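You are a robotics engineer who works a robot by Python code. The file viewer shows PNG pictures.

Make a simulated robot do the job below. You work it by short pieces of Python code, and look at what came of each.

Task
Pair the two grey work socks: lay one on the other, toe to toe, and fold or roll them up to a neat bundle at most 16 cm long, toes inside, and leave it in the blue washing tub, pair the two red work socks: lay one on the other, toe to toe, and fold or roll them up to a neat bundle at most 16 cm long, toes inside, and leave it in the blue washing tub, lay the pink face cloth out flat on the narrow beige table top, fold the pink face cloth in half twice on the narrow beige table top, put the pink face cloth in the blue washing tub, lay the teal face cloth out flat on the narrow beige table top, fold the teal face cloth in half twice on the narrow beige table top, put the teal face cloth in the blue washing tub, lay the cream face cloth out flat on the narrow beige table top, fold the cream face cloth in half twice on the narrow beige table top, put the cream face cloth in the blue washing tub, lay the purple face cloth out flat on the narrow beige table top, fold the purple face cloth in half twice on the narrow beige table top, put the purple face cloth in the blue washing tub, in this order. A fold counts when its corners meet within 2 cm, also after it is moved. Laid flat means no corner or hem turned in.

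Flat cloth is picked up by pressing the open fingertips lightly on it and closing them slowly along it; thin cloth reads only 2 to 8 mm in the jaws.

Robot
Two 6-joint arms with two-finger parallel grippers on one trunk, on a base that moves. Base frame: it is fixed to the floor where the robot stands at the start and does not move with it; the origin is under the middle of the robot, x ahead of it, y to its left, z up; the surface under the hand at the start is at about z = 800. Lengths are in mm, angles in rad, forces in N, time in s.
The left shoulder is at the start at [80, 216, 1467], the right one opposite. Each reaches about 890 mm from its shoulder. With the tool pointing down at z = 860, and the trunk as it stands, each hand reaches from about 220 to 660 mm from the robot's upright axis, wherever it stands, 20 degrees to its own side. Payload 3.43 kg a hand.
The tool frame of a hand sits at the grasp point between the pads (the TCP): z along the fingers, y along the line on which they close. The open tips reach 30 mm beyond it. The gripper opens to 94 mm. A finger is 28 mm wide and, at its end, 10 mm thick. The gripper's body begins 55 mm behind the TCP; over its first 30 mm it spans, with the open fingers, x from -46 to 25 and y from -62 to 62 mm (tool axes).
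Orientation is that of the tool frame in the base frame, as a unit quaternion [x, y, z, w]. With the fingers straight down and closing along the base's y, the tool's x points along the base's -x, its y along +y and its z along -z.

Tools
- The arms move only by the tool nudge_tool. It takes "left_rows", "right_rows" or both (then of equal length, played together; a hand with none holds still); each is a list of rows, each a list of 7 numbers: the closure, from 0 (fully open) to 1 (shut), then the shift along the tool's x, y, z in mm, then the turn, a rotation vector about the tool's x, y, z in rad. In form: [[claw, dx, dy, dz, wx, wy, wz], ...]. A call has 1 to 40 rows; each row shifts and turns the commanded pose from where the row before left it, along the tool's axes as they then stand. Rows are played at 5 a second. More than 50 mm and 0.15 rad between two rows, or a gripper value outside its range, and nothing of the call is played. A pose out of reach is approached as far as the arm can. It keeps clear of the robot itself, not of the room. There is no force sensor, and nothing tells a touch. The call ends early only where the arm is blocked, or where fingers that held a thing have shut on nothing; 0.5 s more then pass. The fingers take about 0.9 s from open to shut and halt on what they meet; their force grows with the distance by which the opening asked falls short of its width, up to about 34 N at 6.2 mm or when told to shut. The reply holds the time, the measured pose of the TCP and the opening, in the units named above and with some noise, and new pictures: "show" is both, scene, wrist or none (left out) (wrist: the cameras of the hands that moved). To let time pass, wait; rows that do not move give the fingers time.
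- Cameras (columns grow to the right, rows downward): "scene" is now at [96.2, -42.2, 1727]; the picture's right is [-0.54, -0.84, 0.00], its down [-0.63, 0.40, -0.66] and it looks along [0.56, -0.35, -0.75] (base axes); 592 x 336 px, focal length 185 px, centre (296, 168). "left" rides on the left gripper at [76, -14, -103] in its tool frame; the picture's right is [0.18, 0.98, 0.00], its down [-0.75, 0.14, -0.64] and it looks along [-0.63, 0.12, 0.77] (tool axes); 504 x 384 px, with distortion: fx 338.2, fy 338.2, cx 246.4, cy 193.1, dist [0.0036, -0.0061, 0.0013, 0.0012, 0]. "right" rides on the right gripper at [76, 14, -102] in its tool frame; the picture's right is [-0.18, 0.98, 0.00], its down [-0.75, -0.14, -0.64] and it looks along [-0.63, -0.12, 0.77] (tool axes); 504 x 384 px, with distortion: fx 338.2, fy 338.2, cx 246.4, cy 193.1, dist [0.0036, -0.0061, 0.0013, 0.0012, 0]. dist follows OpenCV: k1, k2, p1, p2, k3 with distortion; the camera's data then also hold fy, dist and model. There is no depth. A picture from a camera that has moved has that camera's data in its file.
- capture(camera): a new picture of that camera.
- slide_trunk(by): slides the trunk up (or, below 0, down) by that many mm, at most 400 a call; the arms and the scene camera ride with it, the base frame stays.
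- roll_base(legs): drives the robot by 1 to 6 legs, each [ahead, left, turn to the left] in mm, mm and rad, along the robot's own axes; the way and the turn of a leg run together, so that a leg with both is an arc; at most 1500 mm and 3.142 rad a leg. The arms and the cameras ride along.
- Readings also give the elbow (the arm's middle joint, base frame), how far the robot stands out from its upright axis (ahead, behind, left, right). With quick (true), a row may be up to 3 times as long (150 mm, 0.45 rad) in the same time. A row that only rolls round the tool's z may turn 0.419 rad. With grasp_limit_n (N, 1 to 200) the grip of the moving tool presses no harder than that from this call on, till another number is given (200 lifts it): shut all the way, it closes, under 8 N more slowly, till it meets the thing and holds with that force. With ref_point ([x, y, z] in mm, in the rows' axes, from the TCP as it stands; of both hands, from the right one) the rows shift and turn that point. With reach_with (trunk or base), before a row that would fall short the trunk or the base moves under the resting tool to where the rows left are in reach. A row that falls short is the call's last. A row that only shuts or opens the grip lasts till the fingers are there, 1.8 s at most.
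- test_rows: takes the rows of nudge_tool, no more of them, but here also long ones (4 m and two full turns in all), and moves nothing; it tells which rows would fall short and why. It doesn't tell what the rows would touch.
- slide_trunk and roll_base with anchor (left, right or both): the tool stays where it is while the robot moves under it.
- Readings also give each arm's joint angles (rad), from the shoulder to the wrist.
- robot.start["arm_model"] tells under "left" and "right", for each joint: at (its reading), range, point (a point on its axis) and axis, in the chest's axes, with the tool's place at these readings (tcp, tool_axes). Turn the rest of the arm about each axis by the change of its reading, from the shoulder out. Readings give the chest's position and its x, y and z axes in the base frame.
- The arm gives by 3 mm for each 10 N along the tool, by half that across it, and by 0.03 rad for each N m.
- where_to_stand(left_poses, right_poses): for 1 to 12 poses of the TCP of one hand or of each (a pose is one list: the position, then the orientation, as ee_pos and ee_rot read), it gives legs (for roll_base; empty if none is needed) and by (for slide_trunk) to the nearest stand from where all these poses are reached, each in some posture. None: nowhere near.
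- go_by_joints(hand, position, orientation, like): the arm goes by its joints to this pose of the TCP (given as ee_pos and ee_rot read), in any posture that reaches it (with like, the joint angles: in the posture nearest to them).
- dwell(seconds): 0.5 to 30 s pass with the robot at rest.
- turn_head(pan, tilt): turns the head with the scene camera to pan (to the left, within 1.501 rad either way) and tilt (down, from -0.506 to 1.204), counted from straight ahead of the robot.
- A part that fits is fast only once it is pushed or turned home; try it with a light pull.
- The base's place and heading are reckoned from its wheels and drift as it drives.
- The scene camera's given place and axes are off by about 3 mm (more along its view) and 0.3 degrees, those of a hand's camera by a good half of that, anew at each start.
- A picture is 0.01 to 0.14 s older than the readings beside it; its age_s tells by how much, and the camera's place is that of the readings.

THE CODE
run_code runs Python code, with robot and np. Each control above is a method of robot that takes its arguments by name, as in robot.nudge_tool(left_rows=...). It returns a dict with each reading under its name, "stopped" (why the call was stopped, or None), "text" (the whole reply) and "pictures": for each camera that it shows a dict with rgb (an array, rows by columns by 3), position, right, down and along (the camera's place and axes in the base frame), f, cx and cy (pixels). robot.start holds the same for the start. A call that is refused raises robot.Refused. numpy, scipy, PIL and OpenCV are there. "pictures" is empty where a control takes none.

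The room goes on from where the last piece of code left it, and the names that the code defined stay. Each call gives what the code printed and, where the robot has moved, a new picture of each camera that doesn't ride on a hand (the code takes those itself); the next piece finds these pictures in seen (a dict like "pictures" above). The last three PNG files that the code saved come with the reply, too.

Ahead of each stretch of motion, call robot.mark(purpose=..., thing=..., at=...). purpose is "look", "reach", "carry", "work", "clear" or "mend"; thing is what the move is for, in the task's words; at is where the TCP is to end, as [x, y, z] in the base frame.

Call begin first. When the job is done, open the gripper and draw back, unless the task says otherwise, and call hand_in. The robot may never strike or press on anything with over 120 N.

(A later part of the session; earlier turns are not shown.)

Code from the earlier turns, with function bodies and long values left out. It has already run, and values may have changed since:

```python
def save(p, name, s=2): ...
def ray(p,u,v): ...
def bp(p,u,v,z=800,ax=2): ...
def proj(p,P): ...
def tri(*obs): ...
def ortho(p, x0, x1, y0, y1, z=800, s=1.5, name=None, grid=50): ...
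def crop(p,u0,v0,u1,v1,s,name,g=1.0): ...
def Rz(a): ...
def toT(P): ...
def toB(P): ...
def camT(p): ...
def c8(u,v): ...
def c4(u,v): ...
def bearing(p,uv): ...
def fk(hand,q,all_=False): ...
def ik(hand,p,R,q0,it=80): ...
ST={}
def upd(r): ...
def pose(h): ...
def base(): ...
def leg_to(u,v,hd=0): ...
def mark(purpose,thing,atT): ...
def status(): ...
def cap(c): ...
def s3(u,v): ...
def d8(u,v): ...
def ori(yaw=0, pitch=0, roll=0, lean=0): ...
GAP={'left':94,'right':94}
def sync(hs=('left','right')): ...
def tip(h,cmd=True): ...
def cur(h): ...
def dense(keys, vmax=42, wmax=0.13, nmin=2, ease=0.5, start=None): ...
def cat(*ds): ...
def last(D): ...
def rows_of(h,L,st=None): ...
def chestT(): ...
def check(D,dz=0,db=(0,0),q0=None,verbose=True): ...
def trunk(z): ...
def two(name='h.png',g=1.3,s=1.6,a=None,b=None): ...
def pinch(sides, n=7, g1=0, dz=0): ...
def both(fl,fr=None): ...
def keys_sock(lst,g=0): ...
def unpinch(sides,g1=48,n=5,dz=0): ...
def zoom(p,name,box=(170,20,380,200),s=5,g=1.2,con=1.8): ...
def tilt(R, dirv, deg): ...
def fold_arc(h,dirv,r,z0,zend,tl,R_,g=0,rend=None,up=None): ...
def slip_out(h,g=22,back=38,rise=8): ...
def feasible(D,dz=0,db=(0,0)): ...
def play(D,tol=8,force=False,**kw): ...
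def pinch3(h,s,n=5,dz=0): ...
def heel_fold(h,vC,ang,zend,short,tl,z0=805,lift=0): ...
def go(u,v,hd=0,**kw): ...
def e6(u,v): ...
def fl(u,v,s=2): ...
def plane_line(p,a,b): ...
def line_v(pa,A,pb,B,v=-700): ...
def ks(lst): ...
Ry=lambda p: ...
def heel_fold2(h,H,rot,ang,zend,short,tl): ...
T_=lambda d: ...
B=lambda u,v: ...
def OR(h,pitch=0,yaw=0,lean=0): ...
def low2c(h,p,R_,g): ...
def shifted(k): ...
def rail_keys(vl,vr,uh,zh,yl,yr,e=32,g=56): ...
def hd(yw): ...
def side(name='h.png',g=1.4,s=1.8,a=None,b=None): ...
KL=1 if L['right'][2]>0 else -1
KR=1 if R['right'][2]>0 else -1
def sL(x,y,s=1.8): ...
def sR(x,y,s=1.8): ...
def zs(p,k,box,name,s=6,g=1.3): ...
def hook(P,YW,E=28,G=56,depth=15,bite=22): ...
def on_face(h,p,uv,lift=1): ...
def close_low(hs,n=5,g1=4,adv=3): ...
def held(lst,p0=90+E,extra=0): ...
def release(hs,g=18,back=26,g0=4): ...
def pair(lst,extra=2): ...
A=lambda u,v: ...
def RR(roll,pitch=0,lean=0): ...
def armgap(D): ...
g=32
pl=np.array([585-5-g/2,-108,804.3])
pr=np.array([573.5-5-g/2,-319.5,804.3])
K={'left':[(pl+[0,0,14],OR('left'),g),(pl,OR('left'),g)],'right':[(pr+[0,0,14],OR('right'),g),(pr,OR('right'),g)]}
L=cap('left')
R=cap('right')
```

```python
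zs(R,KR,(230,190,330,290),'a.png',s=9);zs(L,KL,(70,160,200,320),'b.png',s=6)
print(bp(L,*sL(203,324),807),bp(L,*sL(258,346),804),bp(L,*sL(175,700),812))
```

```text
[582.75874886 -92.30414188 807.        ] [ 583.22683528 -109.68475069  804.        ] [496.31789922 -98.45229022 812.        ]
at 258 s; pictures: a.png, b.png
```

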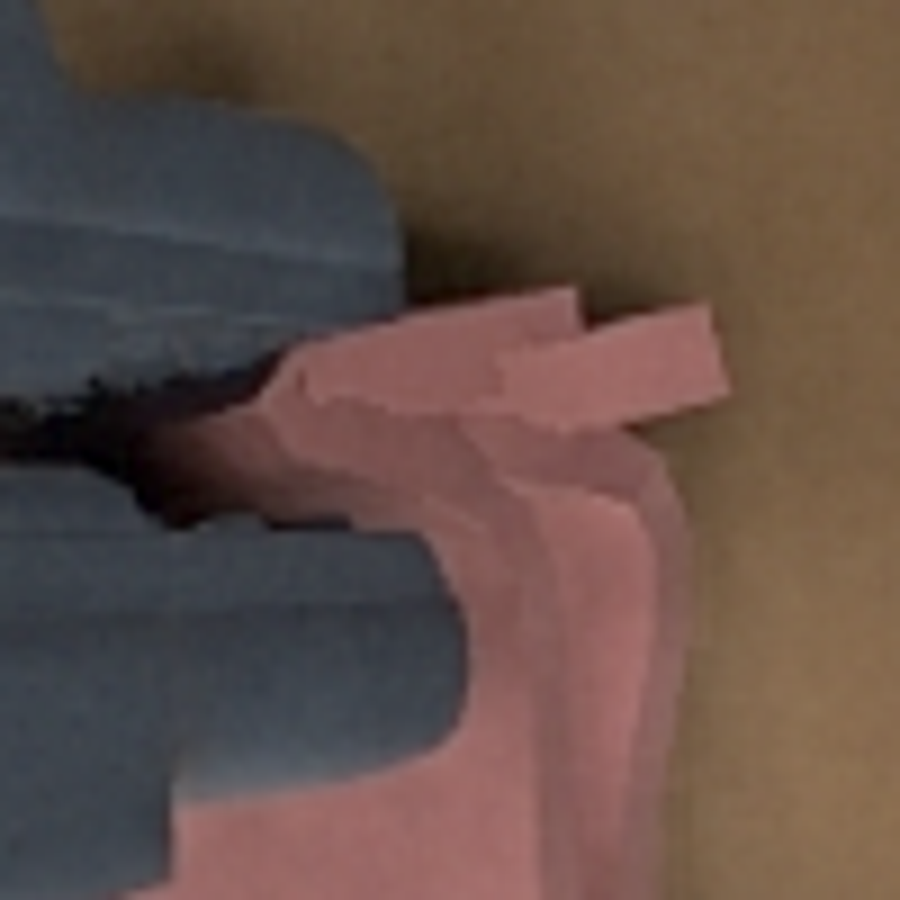

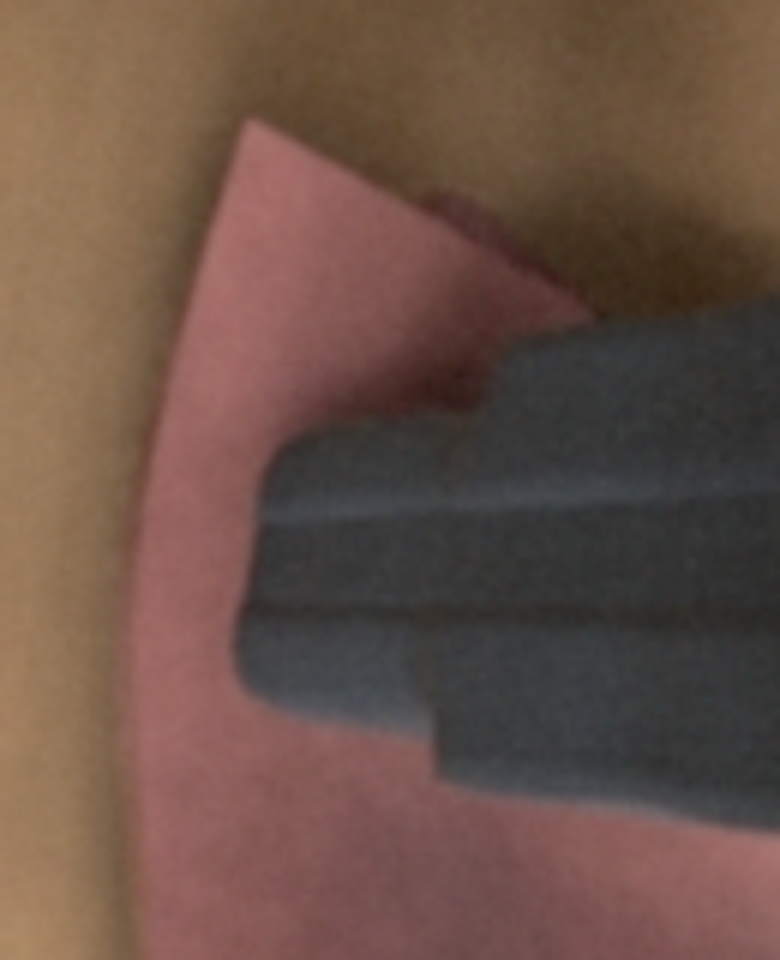

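```python
tl,_,_=cur('left');tr,Rr,_=cur('right');g=42;Rl=OR('left',-5)
pl=np.array([590-g/2,-93.5,799.0])
K={'left':[(tl+[2,1,12],OR('left',-1),14),(pl+[0,0,20],Rl,g),(pl+[0,0,9],Rl,g),(pl,Rl,g)],
   'right':[(tr+[0,0,14],Rr,0),(tr+[-4,0,32],Rr,0),(tr+[-5,0,40],Rr,0),(tr+[-5,0,42],Rr,0)]}
D=dense(K,vmax=[14,16,10,7]);check(D);play(D)
L=cap('left');R=cap('right');side()
```

```text
left 6 rows; ik err max 0.0 @ 0 clear (76, 'table', 24) @ 5 dq 0.09 
  qmin [-0.29  0.29  0.    1.17  0.   -1.72 -1.33] qmax [-0.24  0.4   0.    1.37  0.02 -1.66 -1.29]
right 6 rows; ik err max 0.0 @ 0 clear (94, 'table', 20) @ 0 dq 0.05 
  qmin [-0.21  0.21  0.    1.47  0.   -1.8  -1.36] qmax [-0.21  0.22  0.    1.59  0.   -1.69 -1.36]
left tip [570.3 -94.5 803.1] err [ 1.2 -0.9  4.1] 0.005 gap 42.1 t 259.1
right tip [ 533.8 -320.3  845.8] err [-0.  -0.7 -0.5] 0.007 gap 7.6 t 259.1
at 259 s; pictures: scene, h.png
```

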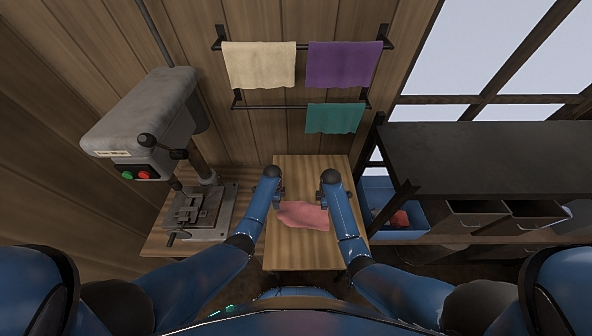

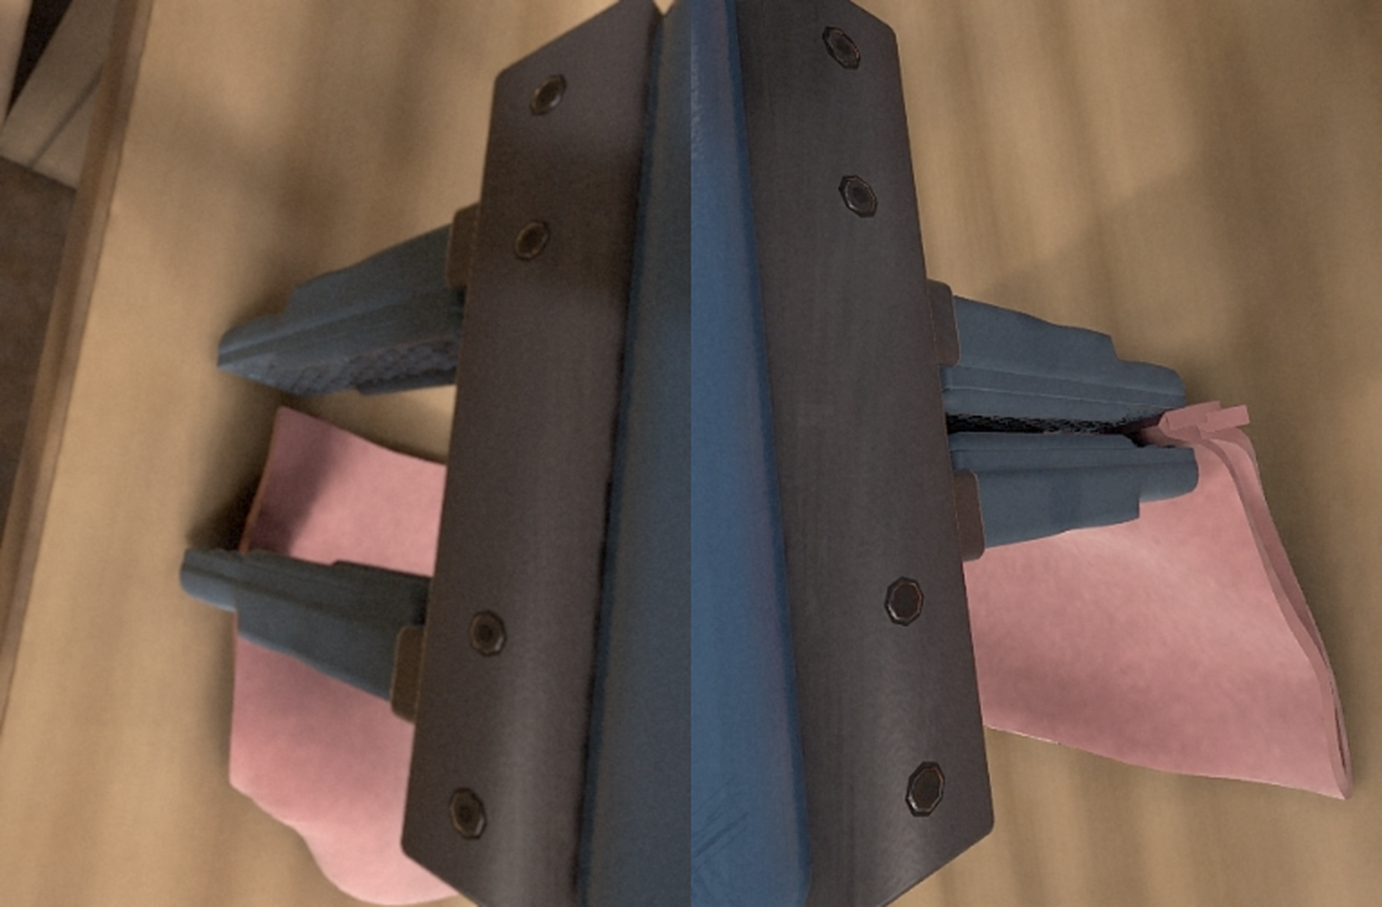

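```python
print(bp(L,*sL(281,406),805),bp(L,*sL(247,545),805),bp(L,*sL(380,450),807))
pl2=np.array([587-g/2,-100.5,799.2])
play(dense({'left':[(pl+[0,0,13],Rl,g),(pl2+[0,0,13],Rl,g),(pl2,Rl,g)]},vmax=[14,10,8]))
play(pinch({'left':-1},n=5))
L=cap('left');R=cap('right');side();zs(L,KL,(70,160,200,320),'b.png',s=6)
```

```text
[ 586.31473652 -101.01313986  805.        ] [550.07943854 -99.28662032 805.        ] [ 581.80445292 -135.68039539  807.        ]
left tip [ 566.8 -101.5  804.4] err [ 0.6 -0.9  5.2] 0.009 gap 41.8 t 260.4
left tip [ 550.5 -101.6  805. ] err [ 2.7 -0.8  5.8] 0.015 gap 8.6 t 261.8
at 262 s; pictures: scene, h.png, b.png
```

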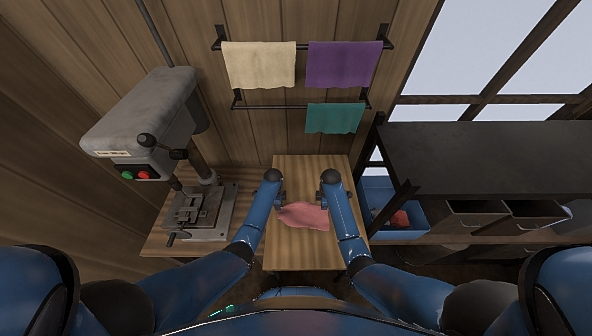

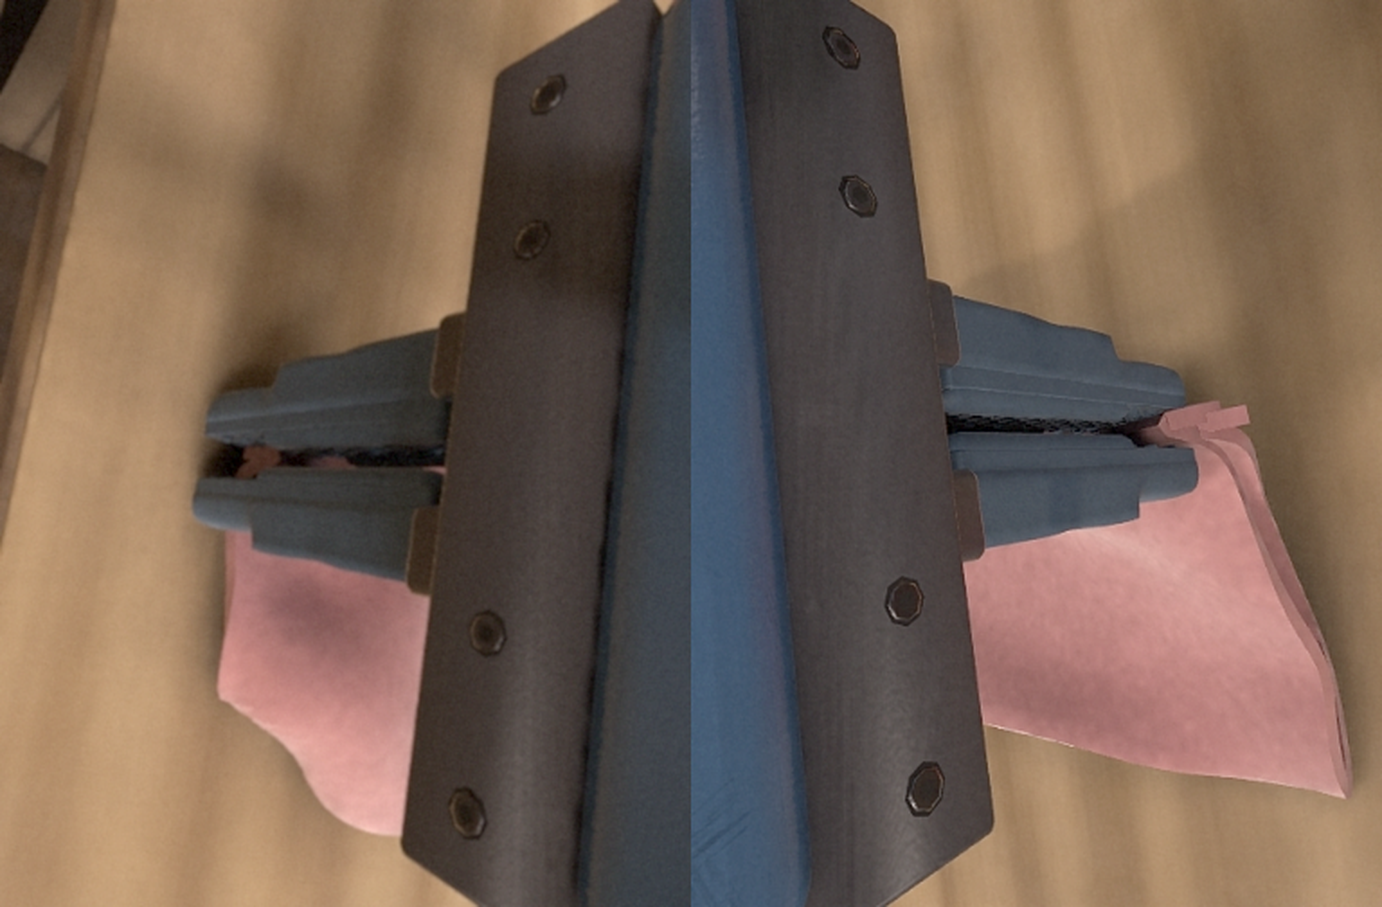

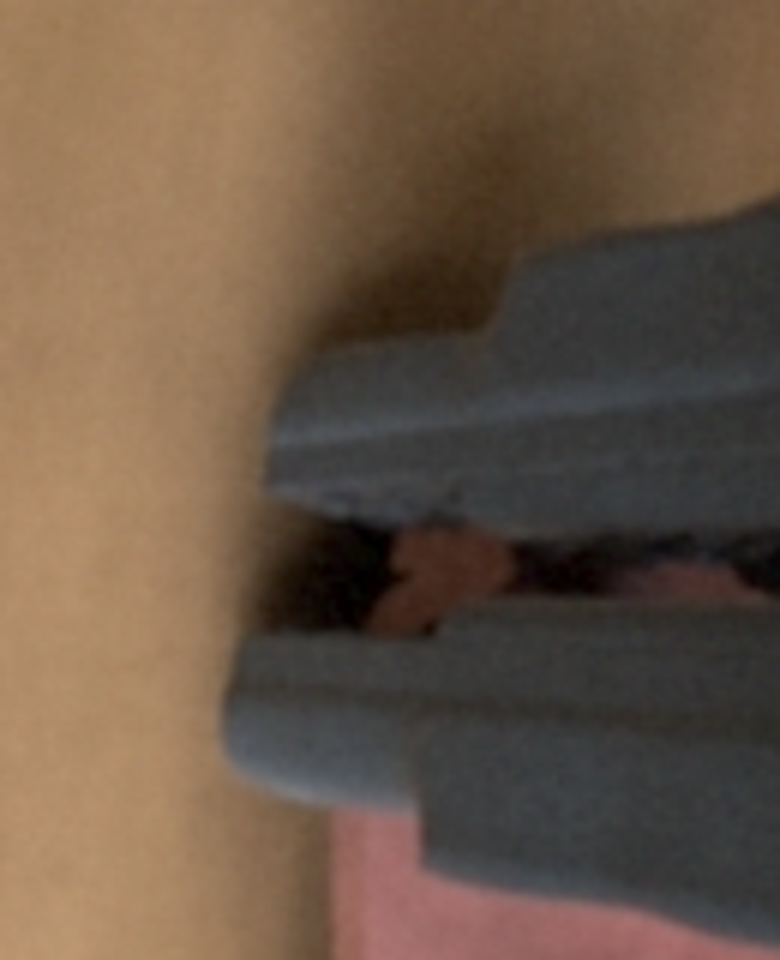

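```python
tl,_,_=cur('left');tr,Rr,_=cur('right')
K={'left':[(tl+[-2,0,30],OR('left',-2),0),(np.array([535,-101,875.]),OR('left',4),0),(np.array([520,-101,915.]),OR('left',10),0)],
   'right':[(tr+[0,0,8],Rr,0),(np.array([530,-321,878.]),OR('right',4),0),(np.array([520,-322,915.]),OR('right',10),0)]}
D=dense(K,vmax=22);check(D);play(D)
S=cap('scene');L=cap('left');R=cap('right');side();crop(S,250,160,360,250,10,'b.png',1.2)
```

```text
left 7 rows; ik err max 0.0 @ 1 clear (88, 'table', 30) @ 0 dq 0.11 
  qmin [-0.32  0.14  0.    1.33 -0.06 -1.87 -1.31] qmax [-0.26  0.32  0.    1.9   0.02 -1.71 -1.27]
right 7 rows; ik err max 0.0 @ 0 clear (100, 'post', 32) @ 6 dq 0.09 
  qmin [-0.24  0.11  0.    1.59 -0.04 -1.88 -1.36] qmax [-0.21  0.22  0.    1.93 -0.   -1.81 -1.35]
left tip [ 520.6 -101.7  917.3] err [ 0.4 -0.6  2.3] 0.007 gap 7.6 t 263.9
right tip [ 520.  -322.7  914.2] err [ 0.2 -0.7 -0.7] 0.007 gap 7.2 t 263.9
at 264 s; pictures: scene, h.png, b.png
```

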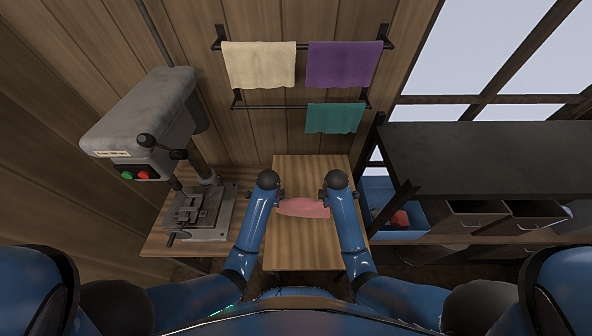

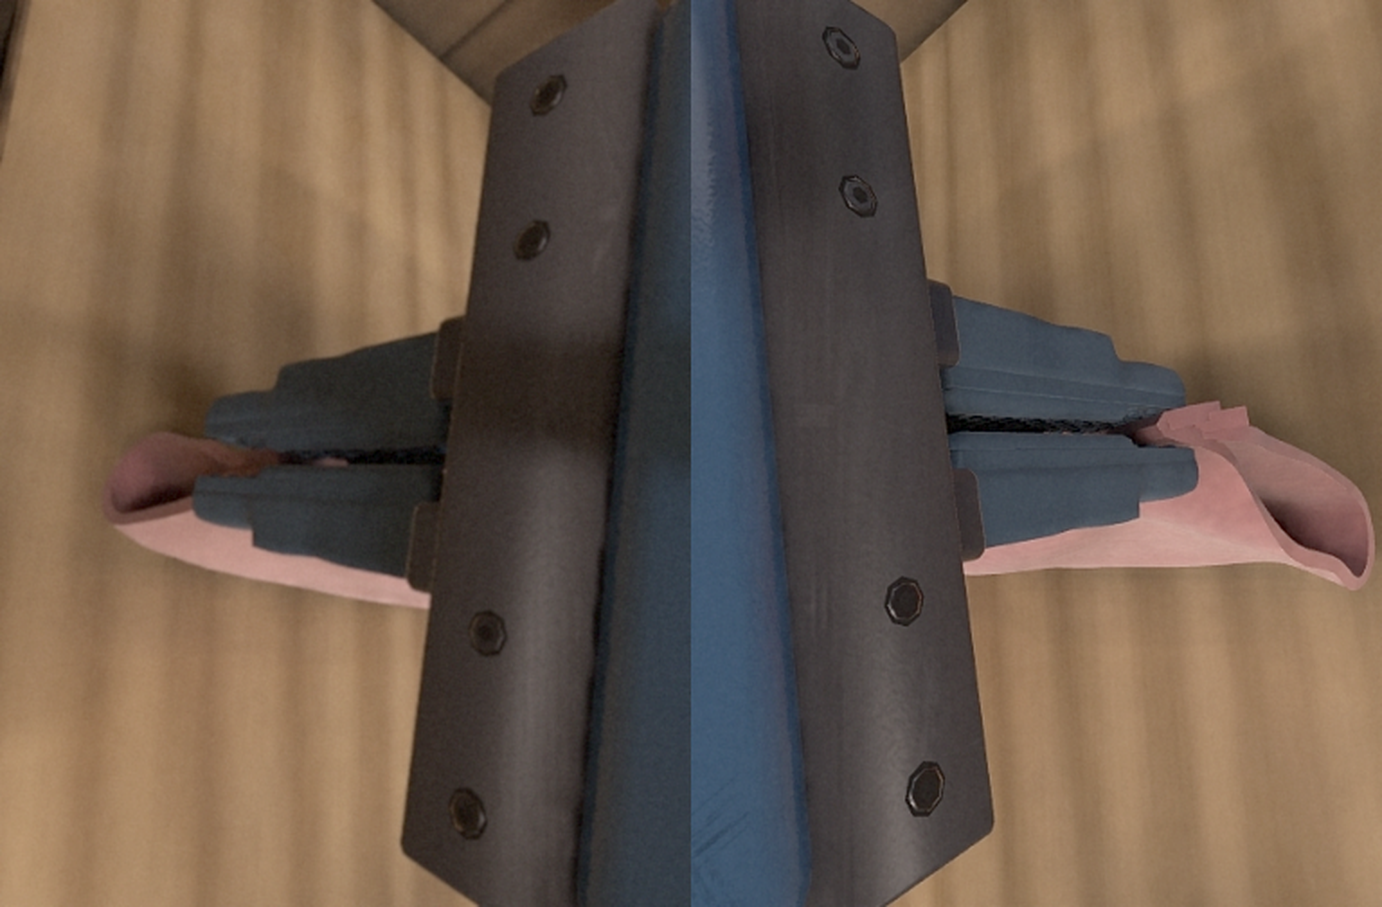

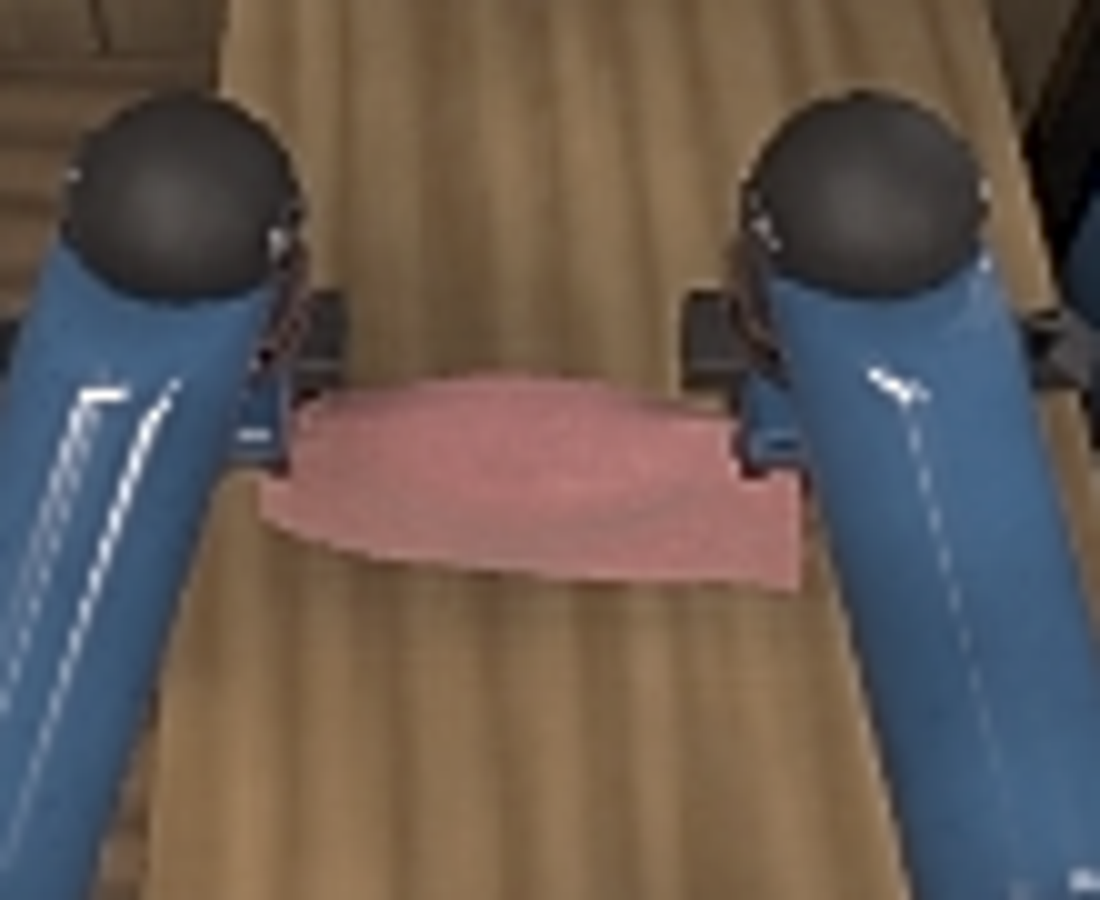

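```python
tl_=np.array([0,-87.,0]);tr_=np.array([0,-319.,0])
K=pair([(570,926,12),(614,916,16),(592,894,23),(548,851,34),(518,825,41),(502,814,42)],extra=0)
K['left'][0][0][1]=-94;K['right'][0][0][1]=-321
D=dense(K,vmax=[30,24,24,26,22,14]);check(D)
mark('mend','pink face cloth',(482,-319,836));play(D)
S=cap('scene');L=cap('left');R=cap('right');side();ortho(S,380,720,-420,-40,805,2.5,'s.png')
```

```text
left 13 rows; ik err max 0.0 @ 5 clear (34, 'table', 26) @ 12 dq 0.13 
  qmin [-0.44 -0.27  0.    1.67 -0.37 -1.87 -1.35] qmax [-0.24  0.31  0.    1.87 -0.06 -0.9  -1.01]
right 13 rows; ik err max 0.0 @ 12 clear (34, 'table', 30) @ 12 dq 0.13 
  qmin [-0.37 -0.29  0.    1.69 -0.32 -1.87 -1.38] qmax [-0.2   0.29  0.    1.9  -0.04 -0.88 -1.07]
left tip [502.1 -88.  815.4] err [ 0.1 -0.9  1.3] 0.007 gap 7.6 t 266.8
right tip [ 501.7 -319.1  814.5] err [-0.3 -0.2  0.5] 0.006 gap 7.2 t 266.8
at 267 s; pictures: scene, h.png, s.png
```

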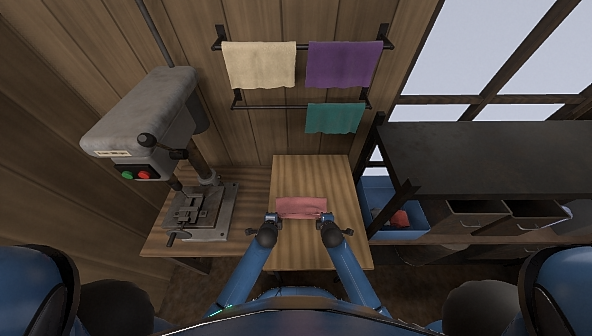

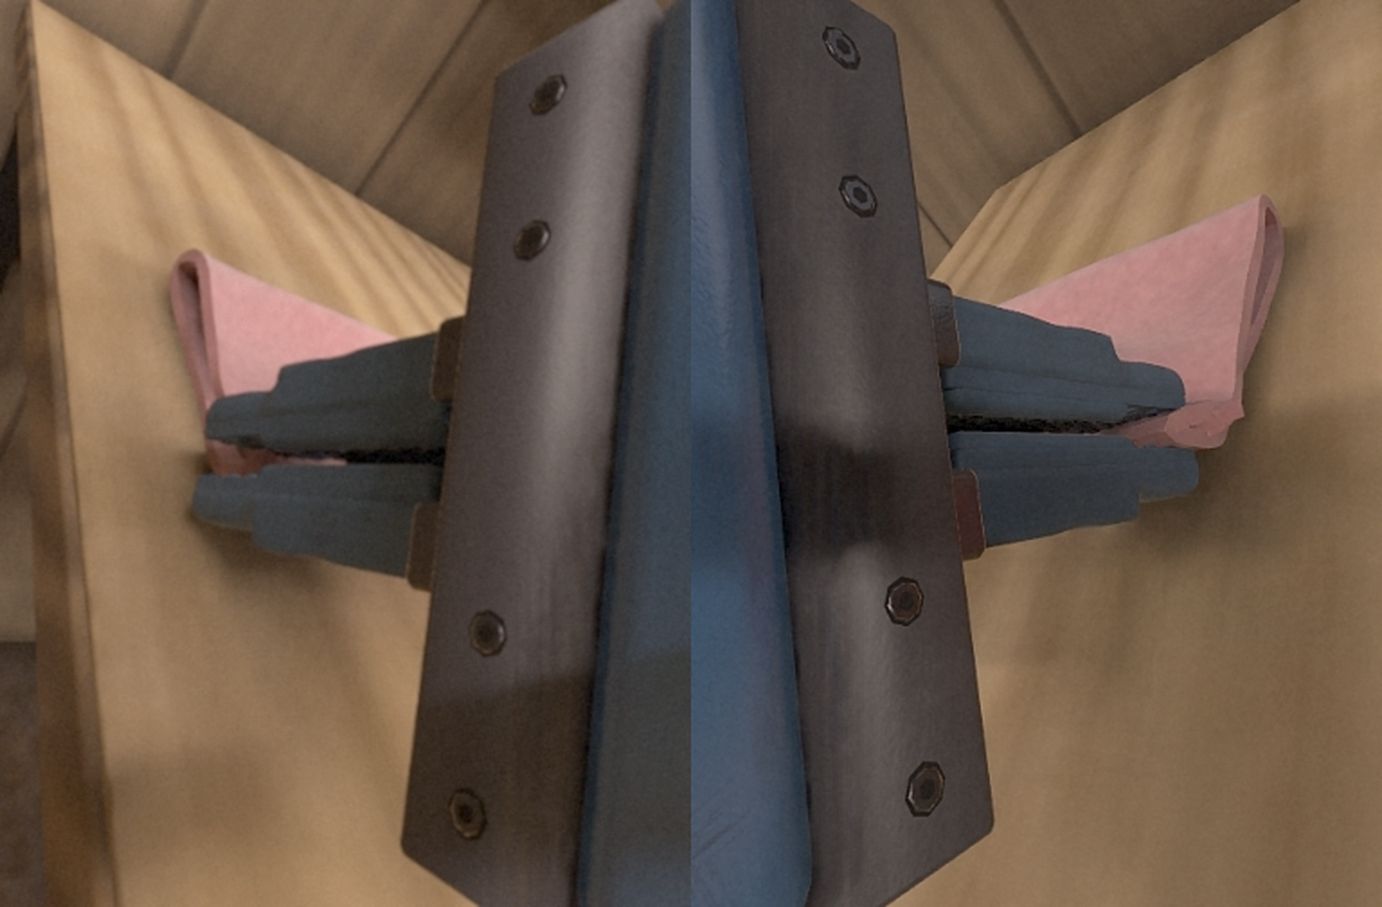

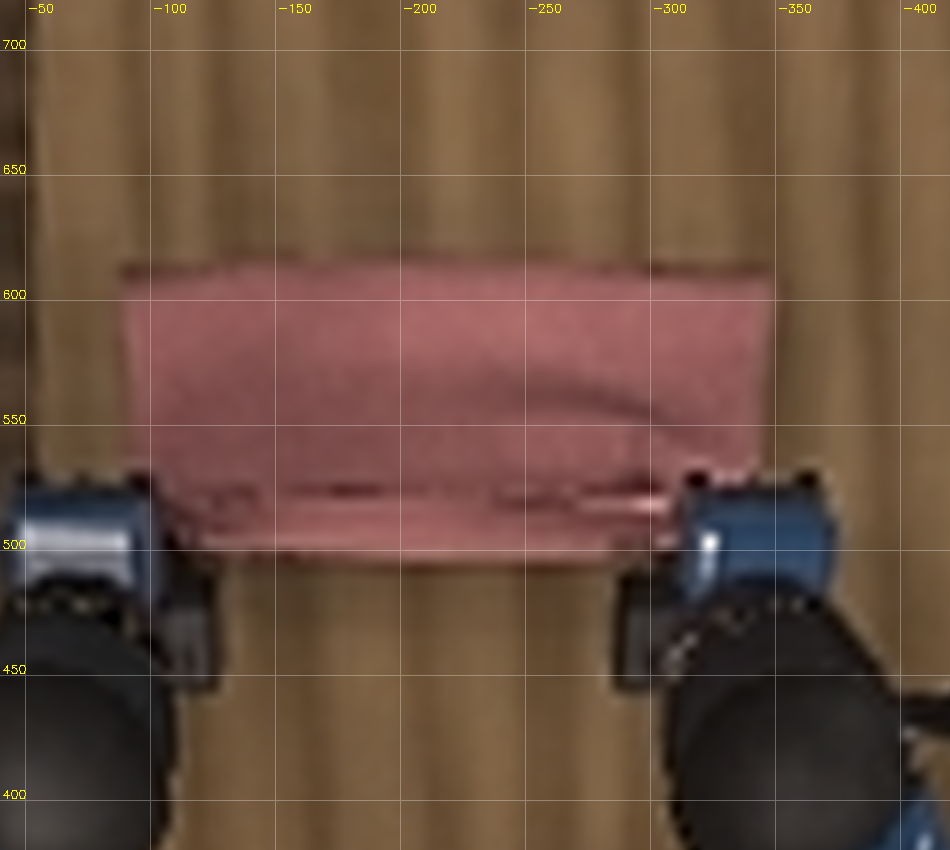

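```python
mark('clear','pink face cloth',(440,-319,850))
D=dense(release(['left','right'],g=30,back=48,g0=7),vmax=14);check(D);play(D)
S=cap('scene');L=cap('left');R=cap('right');side();ortho(S,380,720,-420,-40,805,2.5,'s.png')
```

```text
left 6 rows; ik err max 0.0 @ 0 clear (35, 'table', 20) @ 0 dq 0.04 
  qmin [-0.51 -0.37  0.    1.82 -0.41 -0.96 -1.03] qmax [-0.42 -0.25  0.    1.95 -0.35 -0.91 -0.93]
right 6 rows; ik err max 0.0 @ 0 clear (35, 'table', 24) @ 0 dq 0.04 
  qmin [-0.44 -0.39  0.    1.84 -0.37 -0.93 -1.1 ] qmax [-0.36 -0.27  0.    1.97 -0.31 -0.88 -1.01]
left tip [463.1 -87.2 833.4] err [ 0.5 -0.   1.6] 0.007 gap 30.2 t 268.5
right tip [ 462.4 -319.5  831.4] err [-0.2 -0.6 -0.3] 0.005 gap 30.2 t 268.5
at 268 s; pictures: scene, h.png, s.png
```

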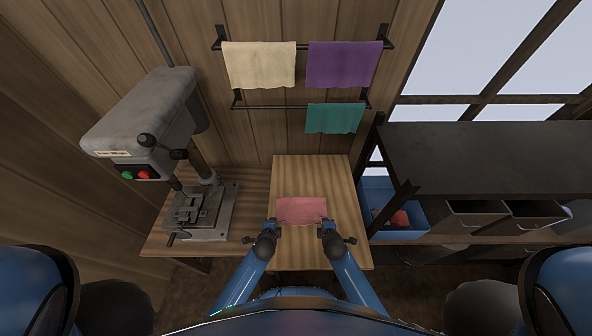

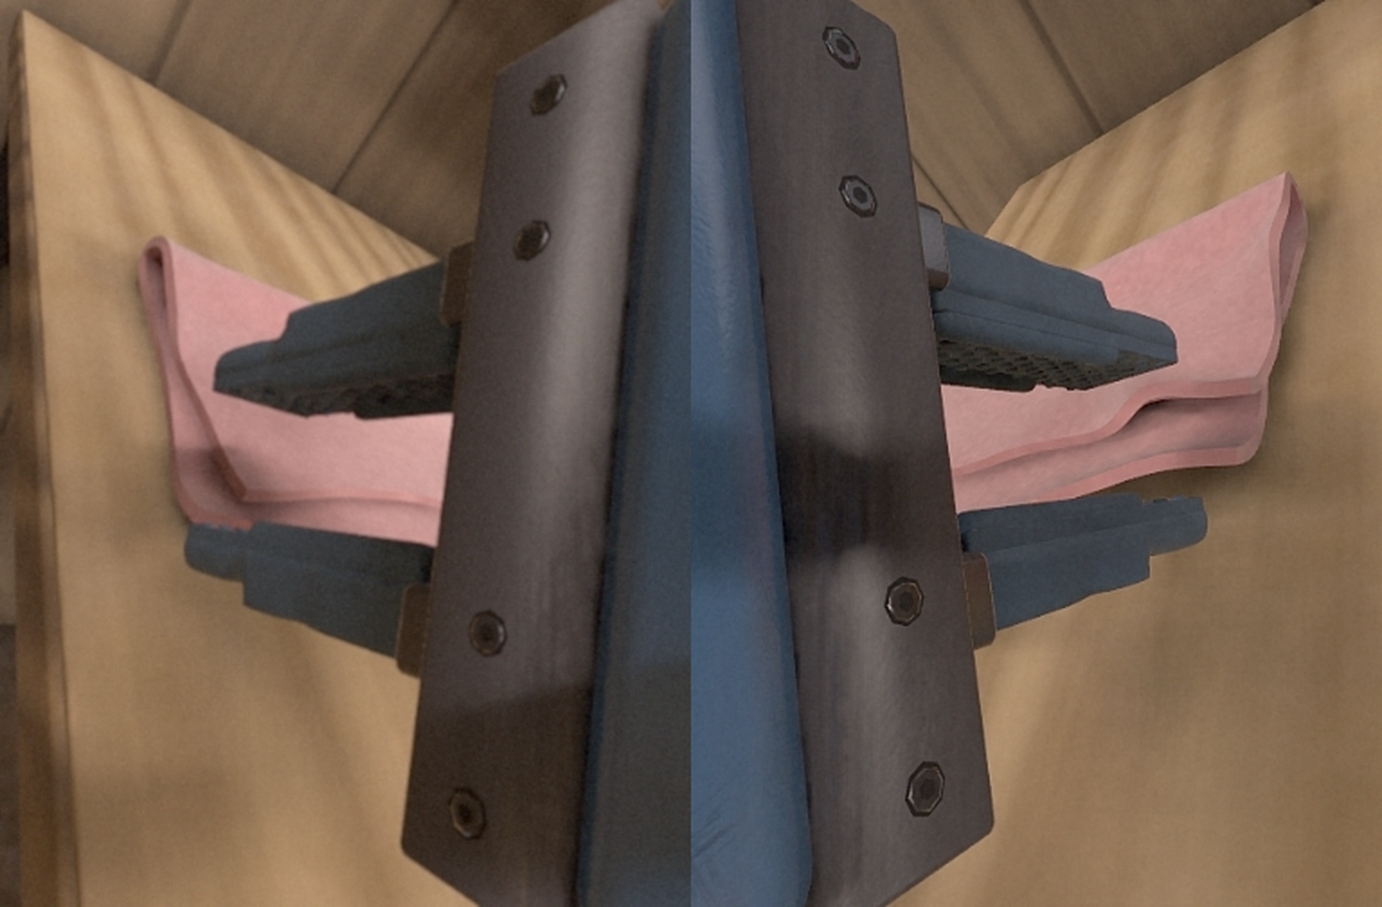

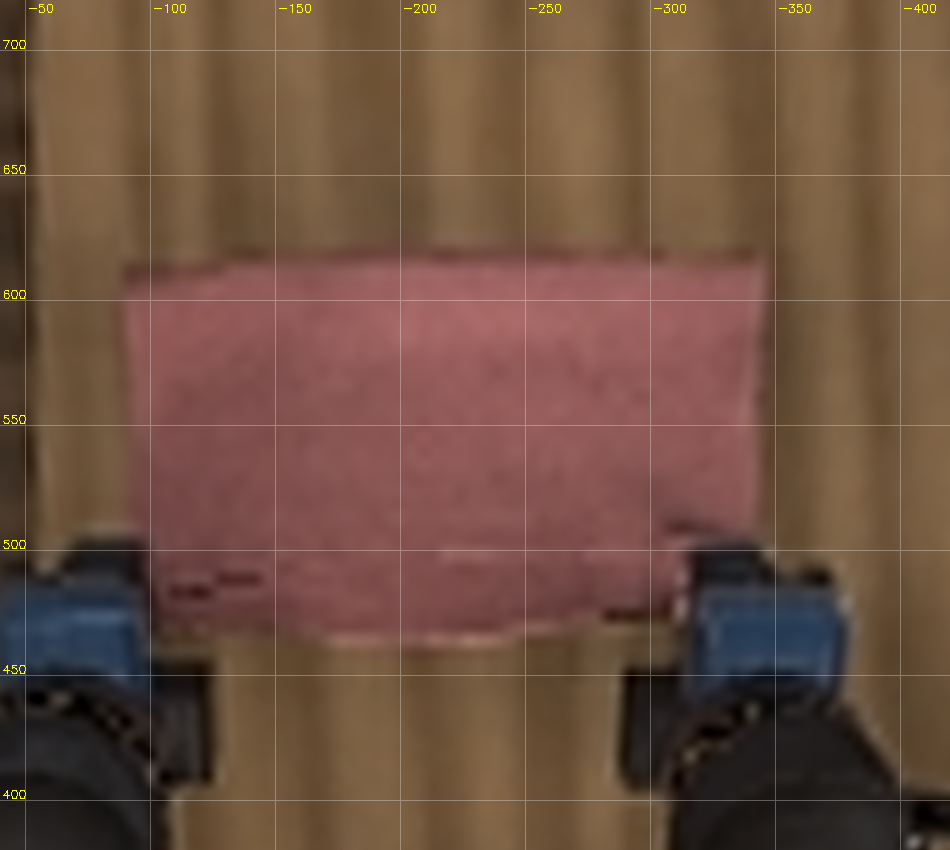

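```python
zs(R,KR,(130,80,360,290),'a.png',s=5);zs(L,KL,(60,120,260,320),'b.png',s=5)
for n,p,f,pts in(('L',L,sL,[(243,499),(195,523),(176,490),(430,500),(430,544)]),('R',R,sR,[(1262,383),(1255,452),(1150,385),(1160,470),(965,475),(965,505)])):
    for x,y in pts: print(n,(x,y),bp(p,*f(x,y),808).round(1),bp(p,*f(x,y),802).round(1))
```

```text
L (243, 499) [ 476.6 -105.4  808. ] [ 482.5 -110.4  802. ]
L (195, 523) [464.5 -87.  808. ] [469.8 -91.  802. ]
L (176, 490) [475.6 -83.3 808. ] [481.4 -87.2 802. ]
L (430, 500) [ 494.8 -201.9  808. ] [ 501.7 -212.   802. ]
L (430, 544) [ 469.9 -186.5  808. ] [ 475.5 -195.8  802. ]
R (1262, 383) [ 503.6 -338.2  808. ] [ 511.1 -335.1  802. ]
R (1255, 452) [ 476.4 -339.1  808. ] [ 482.4 -336.1  802. ]
R (1150, 385) [ 517.2 -297.8  808. ] [ 525.4 -292.5  802. ]
R (1160, 470) [ 475.8 -311.2  808. ] [ 481.8 -306.6  802. ]
R (965, 475) [ 491.8 -219.2  808. ] [ 498.6 -209.7  802. ]
R (965, 505) [ 475.1 -228.8  808. ] [ 481.1 -219.9  802. ]
at 268 s; pictures: a.png, b.png
```

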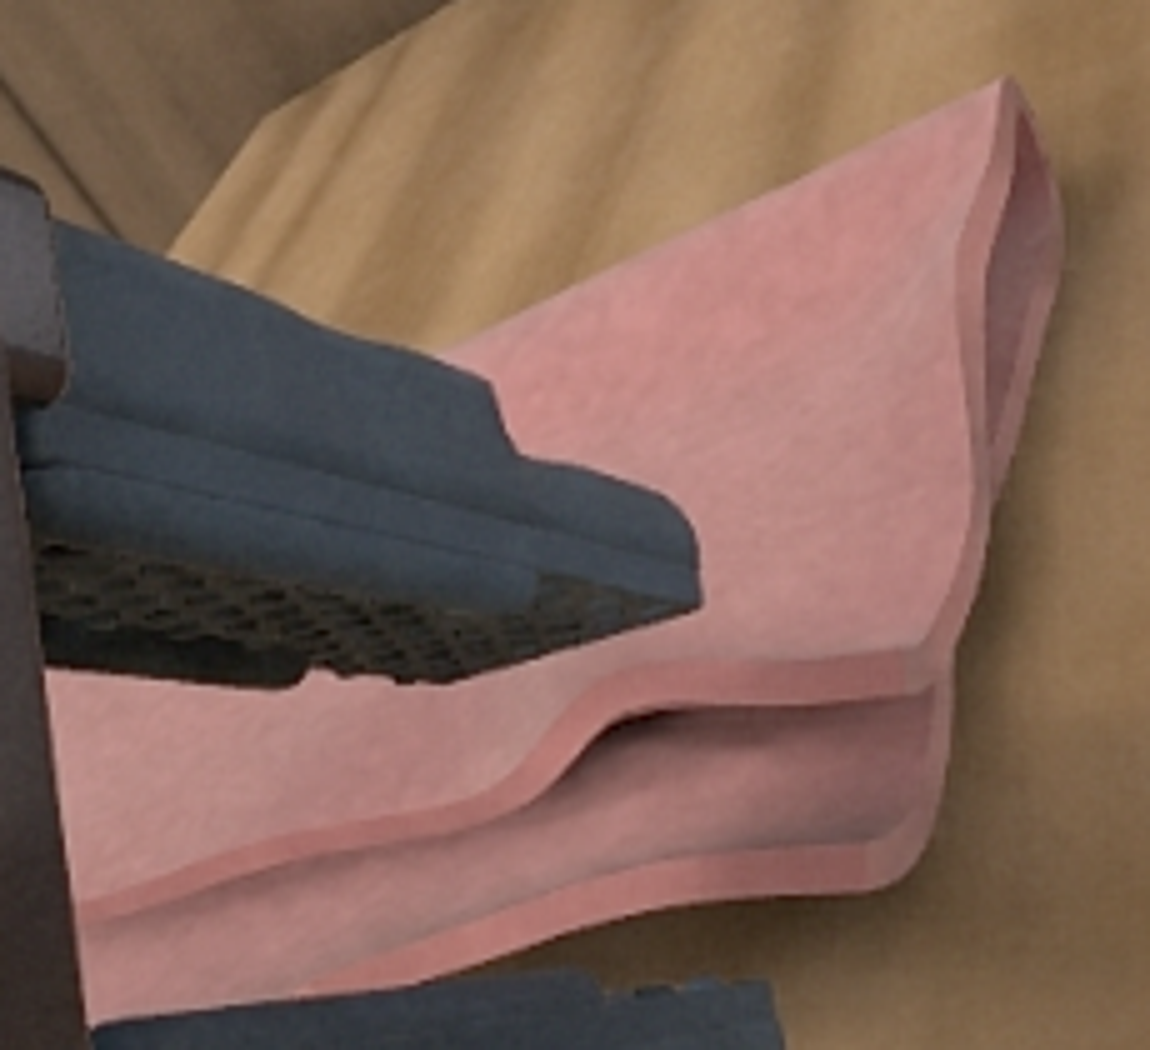

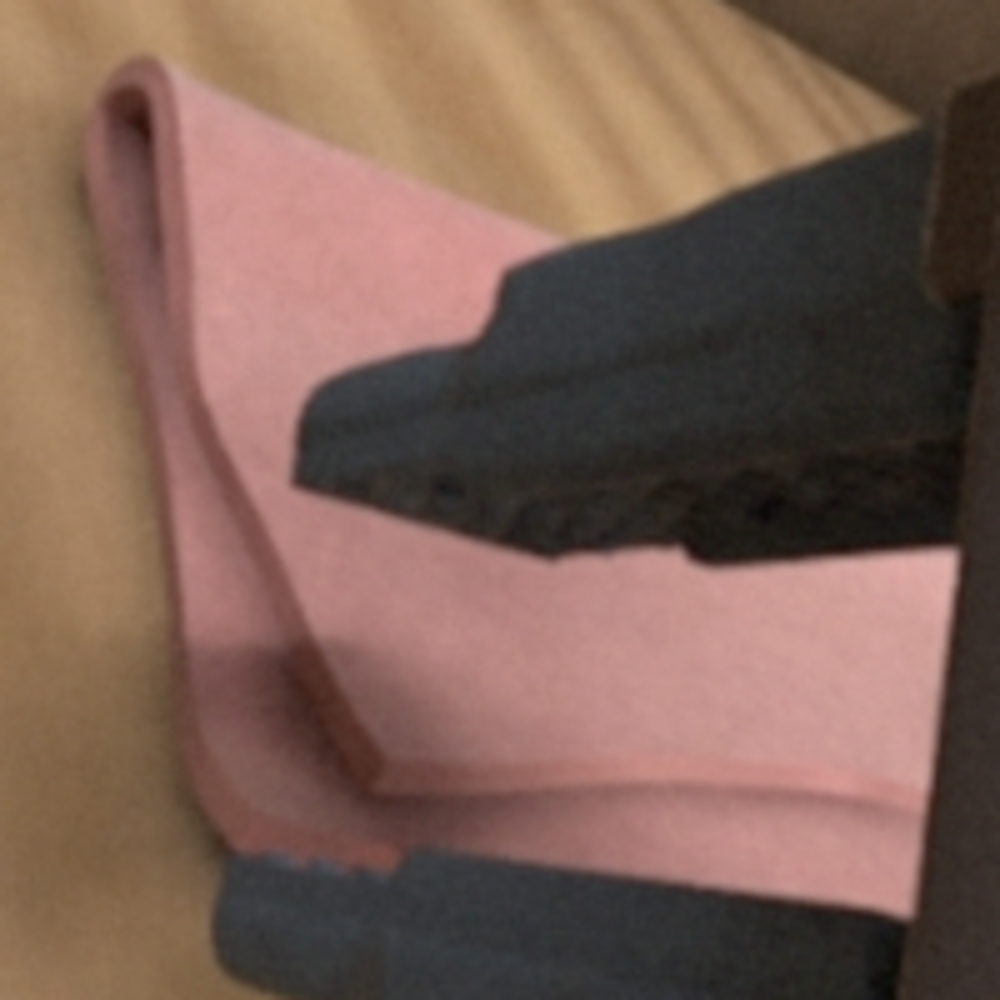

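```python
L0,R0,S0=L,R,S
K={'left':[(np.array([470,-98,850.]),OR('left',24),36),(np.array([492,-114,845.]),OR('left',0),40)],'right':[(np.array([472,-319,850.]),OR('right',24),36),(np.array([498,-316,845.]),OR('right',0),40)]}
D=dense(K,vmax=24,wmax=.14);check(D);mark('mend','pink face cloth',(498,-316,875));play(D)
S=cap('scene');L=cap('left');R=cap('right');side();zs(R,KR,(180,170,384,340),'a.png',s=5);zs(L,KL,(0,170,204,340),'b.png',s=5)
```

```text
left 7 rows; ik err max 0.0 @ 2 clear (63, 'table', 26) @ 0 dq 0.19 
  qmin [-0.49 -0.34  0.    1.69 -0.34 -1.82 -1.23] qmax [-0.34  0.14  0.    2.01 -0.   -1.06 -1.  ]
right 7 rows; ik err max 0.0 @ 2 clear (63, 'table', 30) @ 0 dq 0.19 
  qmin [-0.42 -0.37  0.    1.71 -0.3  -1.83 -1.33] qmax [-0.24  0.12  0.    2.03  0.   -1.03 -1.08]
left tip [ 492.3 -114.1  846.8] err [ 0.1 -0.   1.8] 0.009 gap 40.3 t 270.5
right tip [ 497.6 -316.9  845. ] err [-0.2 -0.9  0. ] 0.006 gap 39.2 t 270.5
at 271 s; pictures: scene, h.png, a.png, b.png
```

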